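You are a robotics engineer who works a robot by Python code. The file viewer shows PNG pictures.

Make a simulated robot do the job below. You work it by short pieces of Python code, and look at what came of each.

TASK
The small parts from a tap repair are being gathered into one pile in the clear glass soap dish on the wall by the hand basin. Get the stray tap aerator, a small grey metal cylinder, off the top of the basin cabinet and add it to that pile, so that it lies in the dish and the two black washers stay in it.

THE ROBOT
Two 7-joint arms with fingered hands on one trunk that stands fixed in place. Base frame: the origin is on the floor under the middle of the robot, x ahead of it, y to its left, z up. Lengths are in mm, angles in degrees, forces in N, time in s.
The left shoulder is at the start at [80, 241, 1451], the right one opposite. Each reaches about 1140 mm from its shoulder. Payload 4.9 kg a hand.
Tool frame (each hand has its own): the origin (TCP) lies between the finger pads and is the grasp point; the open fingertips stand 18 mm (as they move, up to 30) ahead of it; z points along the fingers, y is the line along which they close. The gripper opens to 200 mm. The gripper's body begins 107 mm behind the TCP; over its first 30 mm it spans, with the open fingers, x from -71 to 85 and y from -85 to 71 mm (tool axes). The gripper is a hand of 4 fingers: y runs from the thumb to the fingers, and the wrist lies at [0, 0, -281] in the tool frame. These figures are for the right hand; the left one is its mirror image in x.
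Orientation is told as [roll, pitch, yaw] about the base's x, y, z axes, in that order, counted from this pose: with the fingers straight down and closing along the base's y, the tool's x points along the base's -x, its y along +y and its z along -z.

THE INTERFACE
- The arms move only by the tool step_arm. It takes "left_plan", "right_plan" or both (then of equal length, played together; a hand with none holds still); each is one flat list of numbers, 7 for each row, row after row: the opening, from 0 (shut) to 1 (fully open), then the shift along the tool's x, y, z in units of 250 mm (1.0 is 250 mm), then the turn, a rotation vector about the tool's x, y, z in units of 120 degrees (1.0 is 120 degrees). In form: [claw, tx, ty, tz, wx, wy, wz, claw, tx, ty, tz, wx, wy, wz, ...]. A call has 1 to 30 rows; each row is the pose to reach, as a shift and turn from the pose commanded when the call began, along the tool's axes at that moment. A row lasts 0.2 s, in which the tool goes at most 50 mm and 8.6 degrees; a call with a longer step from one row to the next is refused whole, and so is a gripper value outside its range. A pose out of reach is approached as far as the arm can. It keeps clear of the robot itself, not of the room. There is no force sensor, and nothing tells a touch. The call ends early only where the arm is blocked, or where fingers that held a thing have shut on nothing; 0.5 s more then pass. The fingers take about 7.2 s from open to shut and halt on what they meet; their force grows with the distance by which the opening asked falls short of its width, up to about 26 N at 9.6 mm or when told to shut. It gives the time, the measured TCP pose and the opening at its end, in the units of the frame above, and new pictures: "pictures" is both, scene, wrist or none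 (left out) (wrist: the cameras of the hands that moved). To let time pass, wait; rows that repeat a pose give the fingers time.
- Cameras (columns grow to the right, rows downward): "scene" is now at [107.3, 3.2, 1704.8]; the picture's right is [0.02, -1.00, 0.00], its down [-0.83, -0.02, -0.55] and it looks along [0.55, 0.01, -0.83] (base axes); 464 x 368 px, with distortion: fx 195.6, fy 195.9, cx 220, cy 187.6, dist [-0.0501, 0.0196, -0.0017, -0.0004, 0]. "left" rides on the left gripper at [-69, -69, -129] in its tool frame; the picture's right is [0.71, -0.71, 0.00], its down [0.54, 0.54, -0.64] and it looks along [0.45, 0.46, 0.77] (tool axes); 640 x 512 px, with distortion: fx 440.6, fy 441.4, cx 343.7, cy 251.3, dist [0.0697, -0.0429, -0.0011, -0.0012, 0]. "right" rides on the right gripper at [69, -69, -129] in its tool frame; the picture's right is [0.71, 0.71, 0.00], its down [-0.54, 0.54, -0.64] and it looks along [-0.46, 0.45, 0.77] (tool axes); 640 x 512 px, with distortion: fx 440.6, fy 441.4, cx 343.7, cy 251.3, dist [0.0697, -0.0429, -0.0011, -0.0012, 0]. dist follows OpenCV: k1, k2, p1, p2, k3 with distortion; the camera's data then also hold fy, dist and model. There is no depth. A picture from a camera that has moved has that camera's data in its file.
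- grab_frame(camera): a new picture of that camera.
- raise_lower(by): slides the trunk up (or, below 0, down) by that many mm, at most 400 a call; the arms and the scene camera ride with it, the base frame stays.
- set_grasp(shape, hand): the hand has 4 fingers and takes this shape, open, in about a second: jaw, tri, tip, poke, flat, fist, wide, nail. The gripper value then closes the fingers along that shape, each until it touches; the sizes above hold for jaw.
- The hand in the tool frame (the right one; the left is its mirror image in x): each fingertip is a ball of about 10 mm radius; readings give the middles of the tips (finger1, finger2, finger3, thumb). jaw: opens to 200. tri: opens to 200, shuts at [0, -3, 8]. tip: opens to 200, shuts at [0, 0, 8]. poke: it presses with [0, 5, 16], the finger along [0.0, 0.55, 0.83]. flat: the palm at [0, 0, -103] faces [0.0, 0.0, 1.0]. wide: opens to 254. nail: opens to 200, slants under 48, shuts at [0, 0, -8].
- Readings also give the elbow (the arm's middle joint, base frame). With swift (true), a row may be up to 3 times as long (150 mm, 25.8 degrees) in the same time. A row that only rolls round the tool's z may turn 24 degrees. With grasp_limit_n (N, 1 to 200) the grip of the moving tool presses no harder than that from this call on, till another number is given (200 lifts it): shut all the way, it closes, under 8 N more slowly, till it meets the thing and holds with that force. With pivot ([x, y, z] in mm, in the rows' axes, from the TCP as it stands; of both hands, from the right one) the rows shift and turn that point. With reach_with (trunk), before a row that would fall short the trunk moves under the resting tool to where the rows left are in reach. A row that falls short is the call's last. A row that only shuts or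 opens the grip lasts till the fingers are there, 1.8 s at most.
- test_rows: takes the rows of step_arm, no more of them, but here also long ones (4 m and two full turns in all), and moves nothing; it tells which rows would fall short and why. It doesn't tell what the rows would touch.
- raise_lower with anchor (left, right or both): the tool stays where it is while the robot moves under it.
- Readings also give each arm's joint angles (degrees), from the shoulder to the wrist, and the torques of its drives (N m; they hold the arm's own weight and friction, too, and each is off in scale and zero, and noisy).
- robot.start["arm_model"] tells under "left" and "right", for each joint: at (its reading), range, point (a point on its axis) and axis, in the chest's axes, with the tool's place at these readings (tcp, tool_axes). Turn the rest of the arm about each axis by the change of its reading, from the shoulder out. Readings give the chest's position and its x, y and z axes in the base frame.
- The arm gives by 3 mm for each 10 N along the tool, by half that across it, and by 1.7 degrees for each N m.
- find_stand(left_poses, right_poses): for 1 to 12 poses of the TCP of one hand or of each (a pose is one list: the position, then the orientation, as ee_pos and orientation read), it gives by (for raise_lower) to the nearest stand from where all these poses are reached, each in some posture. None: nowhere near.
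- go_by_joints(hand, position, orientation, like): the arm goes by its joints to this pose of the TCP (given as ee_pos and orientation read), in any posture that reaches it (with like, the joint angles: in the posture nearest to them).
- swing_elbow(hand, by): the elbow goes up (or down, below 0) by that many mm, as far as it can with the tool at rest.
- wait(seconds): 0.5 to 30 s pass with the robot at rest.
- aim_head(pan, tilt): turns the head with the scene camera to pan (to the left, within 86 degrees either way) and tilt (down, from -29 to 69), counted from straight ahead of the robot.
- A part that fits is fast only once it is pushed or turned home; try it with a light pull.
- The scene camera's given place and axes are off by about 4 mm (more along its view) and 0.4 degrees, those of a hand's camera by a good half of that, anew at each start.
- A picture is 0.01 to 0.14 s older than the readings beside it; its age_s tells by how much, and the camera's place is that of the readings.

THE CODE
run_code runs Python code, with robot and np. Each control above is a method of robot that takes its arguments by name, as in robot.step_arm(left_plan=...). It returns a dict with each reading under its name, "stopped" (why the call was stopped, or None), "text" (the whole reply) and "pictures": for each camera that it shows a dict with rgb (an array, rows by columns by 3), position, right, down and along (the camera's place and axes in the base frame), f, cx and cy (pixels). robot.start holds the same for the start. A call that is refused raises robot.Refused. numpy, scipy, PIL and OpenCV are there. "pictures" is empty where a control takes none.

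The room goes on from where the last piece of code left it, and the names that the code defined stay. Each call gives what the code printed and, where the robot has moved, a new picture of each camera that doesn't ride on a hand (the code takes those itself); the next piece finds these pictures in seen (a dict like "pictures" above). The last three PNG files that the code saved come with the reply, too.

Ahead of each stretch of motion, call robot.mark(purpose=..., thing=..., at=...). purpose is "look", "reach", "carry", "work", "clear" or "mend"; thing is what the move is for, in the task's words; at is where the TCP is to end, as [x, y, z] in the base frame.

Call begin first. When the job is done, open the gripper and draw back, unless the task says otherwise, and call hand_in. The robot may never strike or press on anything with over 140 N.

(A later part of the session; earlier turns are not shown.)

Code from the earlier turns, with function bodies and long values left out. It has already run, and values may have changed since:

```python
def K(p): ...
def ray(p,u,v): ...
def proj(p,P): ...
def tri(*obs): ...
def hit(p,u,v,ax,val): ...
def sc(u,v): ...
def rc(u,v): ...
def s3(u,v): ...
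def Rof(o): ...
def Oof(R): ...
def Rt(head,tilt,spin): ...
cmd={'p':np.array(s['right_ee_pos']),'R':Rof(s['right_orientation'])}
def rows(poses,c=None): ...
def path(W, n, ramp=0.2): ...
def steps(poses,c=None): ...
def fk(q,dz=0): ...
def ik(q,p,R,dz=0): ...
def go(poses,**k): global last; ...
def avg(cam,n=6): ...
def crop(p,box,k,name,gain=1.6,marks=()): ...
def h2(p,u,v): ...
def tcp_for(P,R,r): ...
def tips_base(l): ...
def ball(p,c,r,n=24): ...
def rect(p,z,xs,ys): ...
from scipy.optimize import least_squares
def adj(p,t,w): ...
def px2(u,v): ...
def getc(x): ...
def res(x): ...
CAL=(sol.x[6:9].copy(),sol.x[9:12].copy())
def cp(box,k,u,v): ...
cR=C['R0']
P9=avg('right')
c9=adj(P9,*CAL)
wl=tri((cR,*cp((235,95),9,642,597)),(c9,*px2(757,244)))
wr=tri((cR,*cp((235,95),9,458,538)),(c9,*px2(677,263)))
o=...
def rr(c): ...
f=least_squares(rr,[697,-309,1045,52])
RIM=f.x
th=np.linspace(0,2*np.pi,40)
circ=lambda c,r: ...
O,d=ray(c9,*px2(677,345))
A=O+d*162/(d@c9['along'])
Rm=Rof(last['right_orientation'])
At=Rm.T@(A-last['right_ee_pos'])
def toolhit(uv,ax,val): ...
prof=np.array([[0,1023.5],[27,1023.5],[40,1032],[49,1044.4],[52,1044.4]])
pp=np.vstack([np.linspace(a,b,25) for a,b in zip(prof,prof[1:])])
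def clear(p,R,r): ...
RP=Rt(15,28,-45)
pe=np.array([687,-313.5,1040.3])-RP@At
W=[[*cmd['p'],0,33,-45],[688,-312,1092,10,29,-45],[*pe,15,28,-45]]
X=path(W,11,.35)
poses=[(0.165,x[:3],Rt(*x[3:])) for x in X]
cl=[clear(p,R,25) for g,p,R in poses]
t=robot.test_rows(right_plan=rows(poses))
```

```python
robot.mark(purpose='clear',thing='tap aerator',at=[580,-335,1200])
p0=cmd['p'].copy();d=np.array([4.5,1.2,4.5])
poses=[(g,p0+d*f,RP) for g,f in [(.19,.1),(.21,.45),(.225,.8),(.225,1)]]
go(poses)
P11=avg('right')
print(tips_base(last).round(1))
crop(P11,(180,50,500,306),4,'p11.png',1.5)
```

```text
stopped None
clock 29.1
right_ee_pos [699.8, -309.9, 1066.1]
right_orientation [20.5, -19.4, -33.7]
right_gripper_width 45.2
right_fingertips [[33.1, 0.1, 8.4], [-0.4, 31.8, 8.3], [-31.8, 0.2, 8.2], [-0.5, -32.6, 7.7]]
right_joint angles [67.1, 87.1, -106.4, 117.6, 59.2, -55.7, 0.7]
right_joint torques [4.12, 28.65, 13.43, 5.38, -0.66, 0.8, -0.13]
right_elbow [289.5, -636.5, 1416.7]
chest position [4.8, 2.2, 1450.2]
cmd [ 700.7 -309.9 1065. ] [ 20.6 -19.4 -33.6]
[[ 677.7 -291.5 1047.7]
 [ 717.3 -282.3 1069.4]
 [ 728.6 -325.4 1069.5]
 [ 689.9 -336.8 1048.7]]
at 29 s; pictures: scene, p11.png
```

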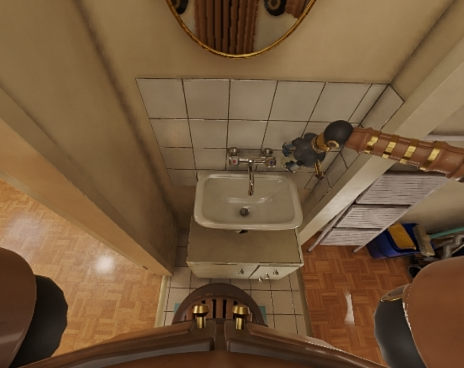

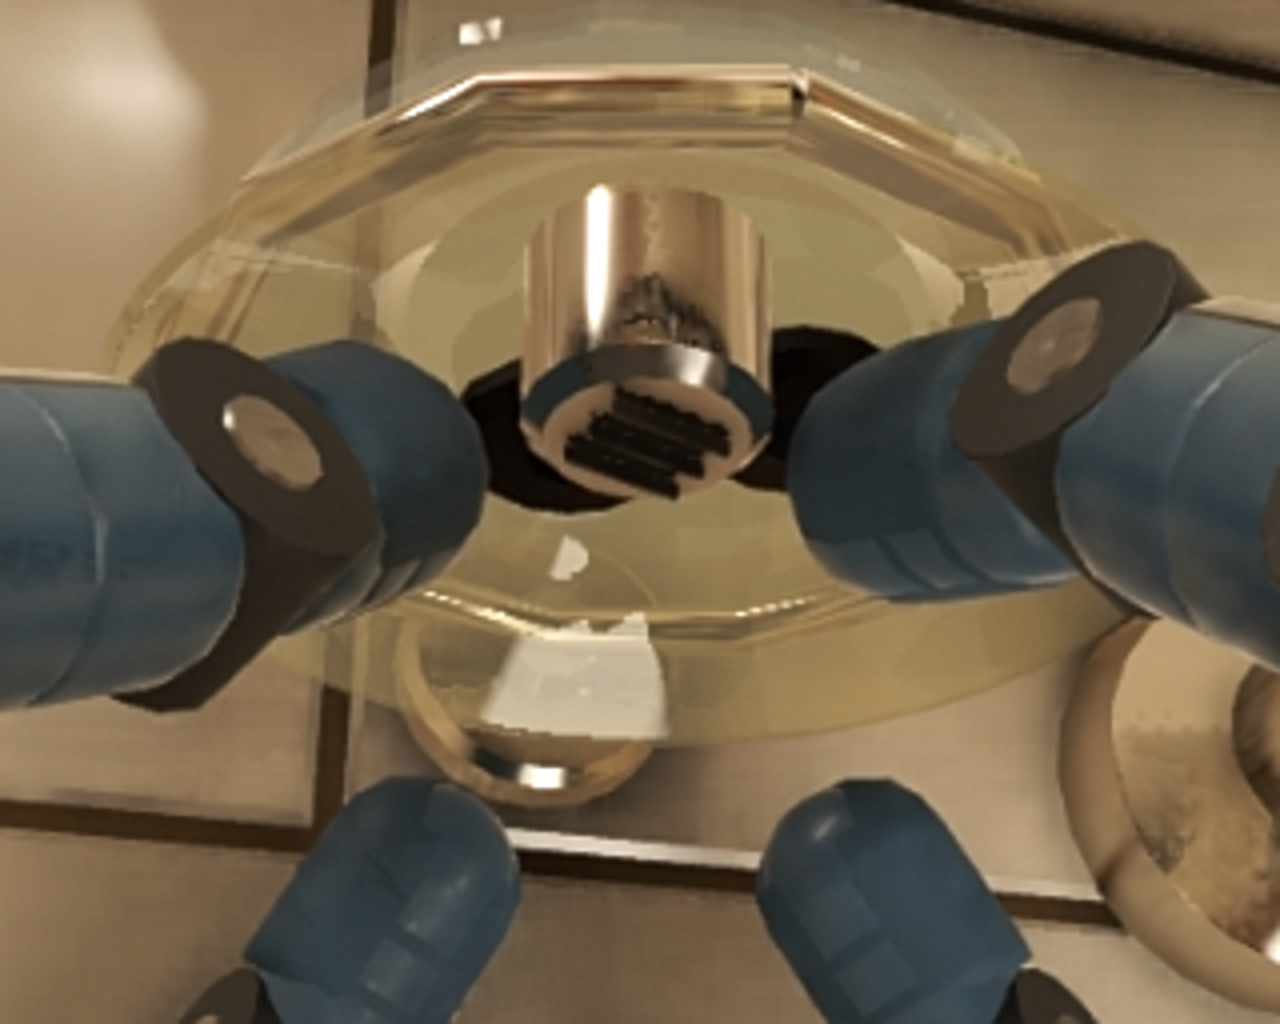

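```python
W=[[*cmd['p'],15,28,-45],[685,-314,1110,15,28,-45],[590,-338,1195,15,24,-45]]
X=path(W,14,.3); poses=[(0.225 if i<3 else min(.56,.225+.03*(i-2)),x[:3],Rt(*x[3:])) for i,x in enumerate(X)]
t=robot.test_rows(right_plan=rows(poses)); print(t['text'])
if t['text'].startswith('every row'):
    robot.mark(purpose='clear',thing='tap aerator',at=[590,-338,1195])
    go(poses)
    P12=avg('right')
    crop(P12,(0,0,640,512),2,'p12.png',1.4)
    S3=avg('scene');crop(S3,(170,130,330,300),6,'s3.png',1.3)
```

```text
every row is in reach
right fingertips at the last pose, as now bent (base frame): [[565.0, -320.0, 1178.0], [606.0, -310.0, 1197.0], [618.0, -354.0, 1197.0], [578.0, -365.0, 1179.0]]
stopped None
clock 32.3
right_ee_pos [588.7, -337.9, 1195.6]
right_orientation [17.8, -16.6, -32.7]
right_gripper_width 109.1
right_fingertips [[63.9, -0.1, 7.9], [0.0, 63.2, 7.5], [-64.0, 0.6, 8.1], [0.1, -64.0, 9.4]]
right_joint angles [80.2, 99.2, -94.8, 133.9, 76.7, -61.6, -1.3]
right_joint torques [3.69, 25.05, 12.8, 1.8, -0.56, 0.87, -0.33]
right_elbow [196.4, -672.5, 1520.5]
chest position [3.3, 1.8, 1451.7]
cmd [ 590. -338. 1195.] [ 17.5 -16.7 -32.6]
at 32 s; pictures: scene, p12.png, s3.png
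```

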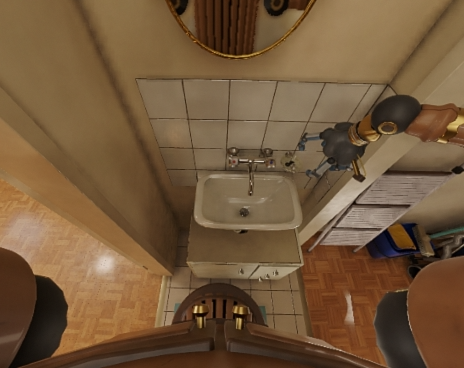

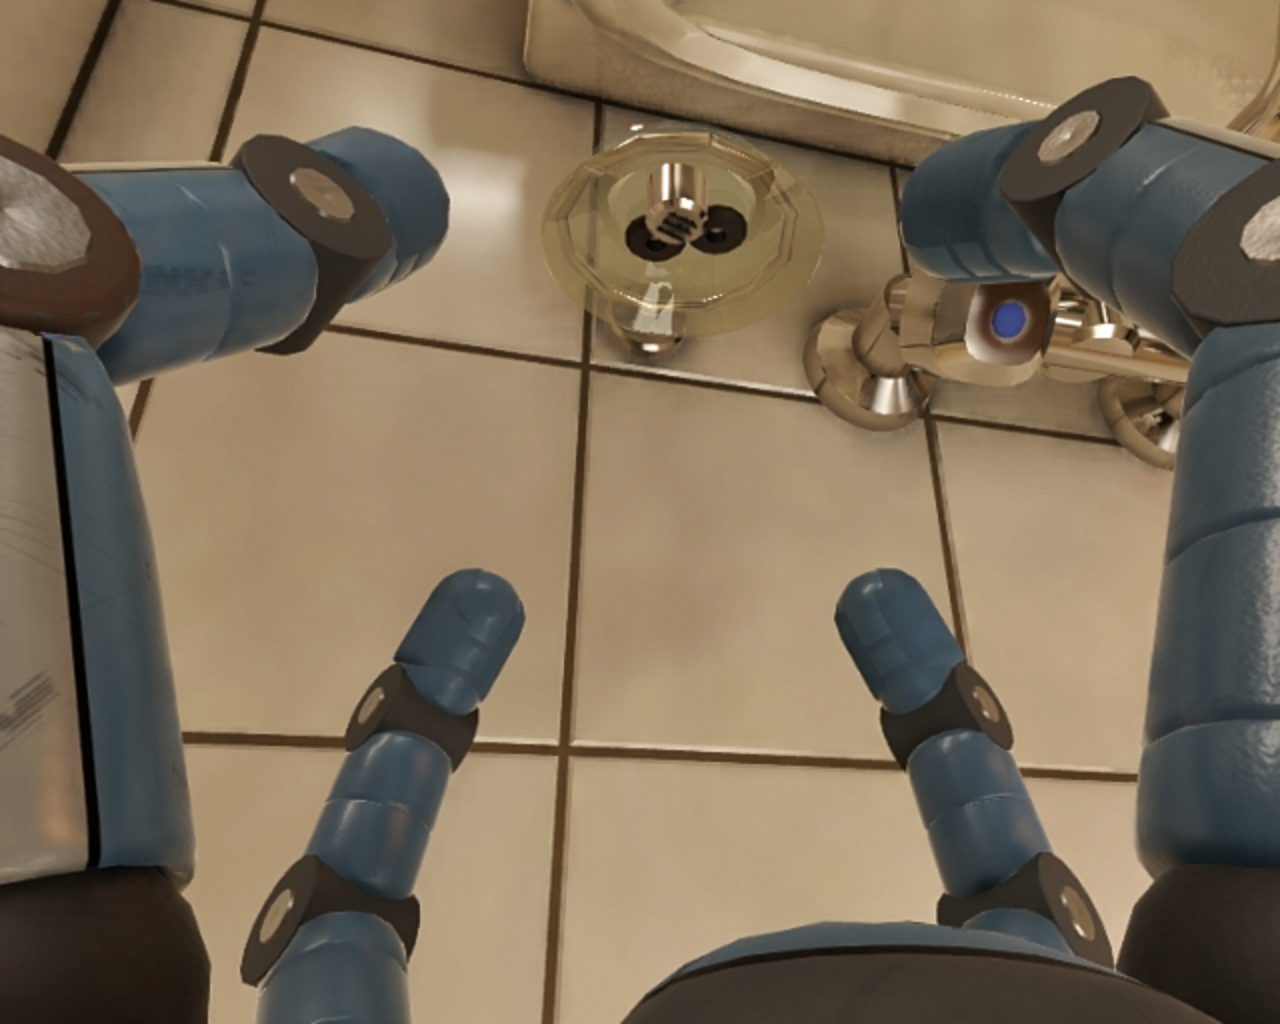

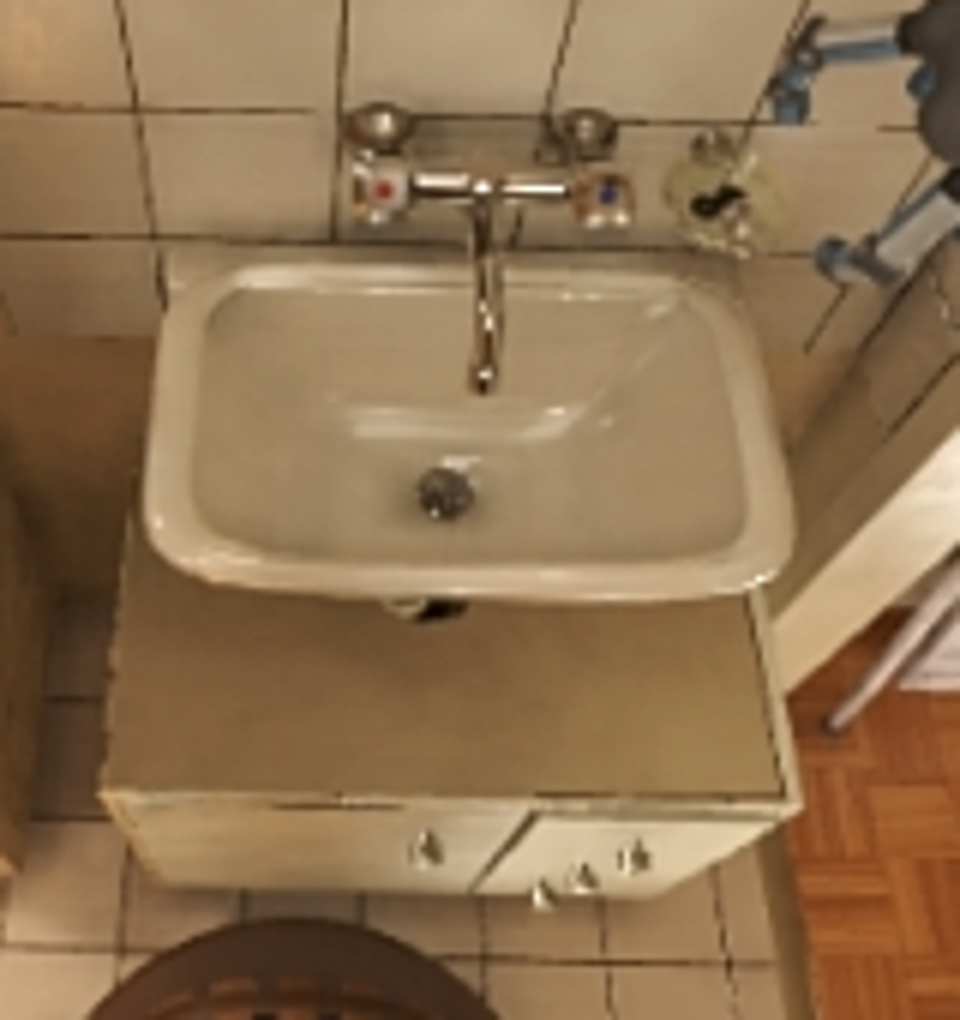

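Request:
hand_in()

```text
Handed in.
```

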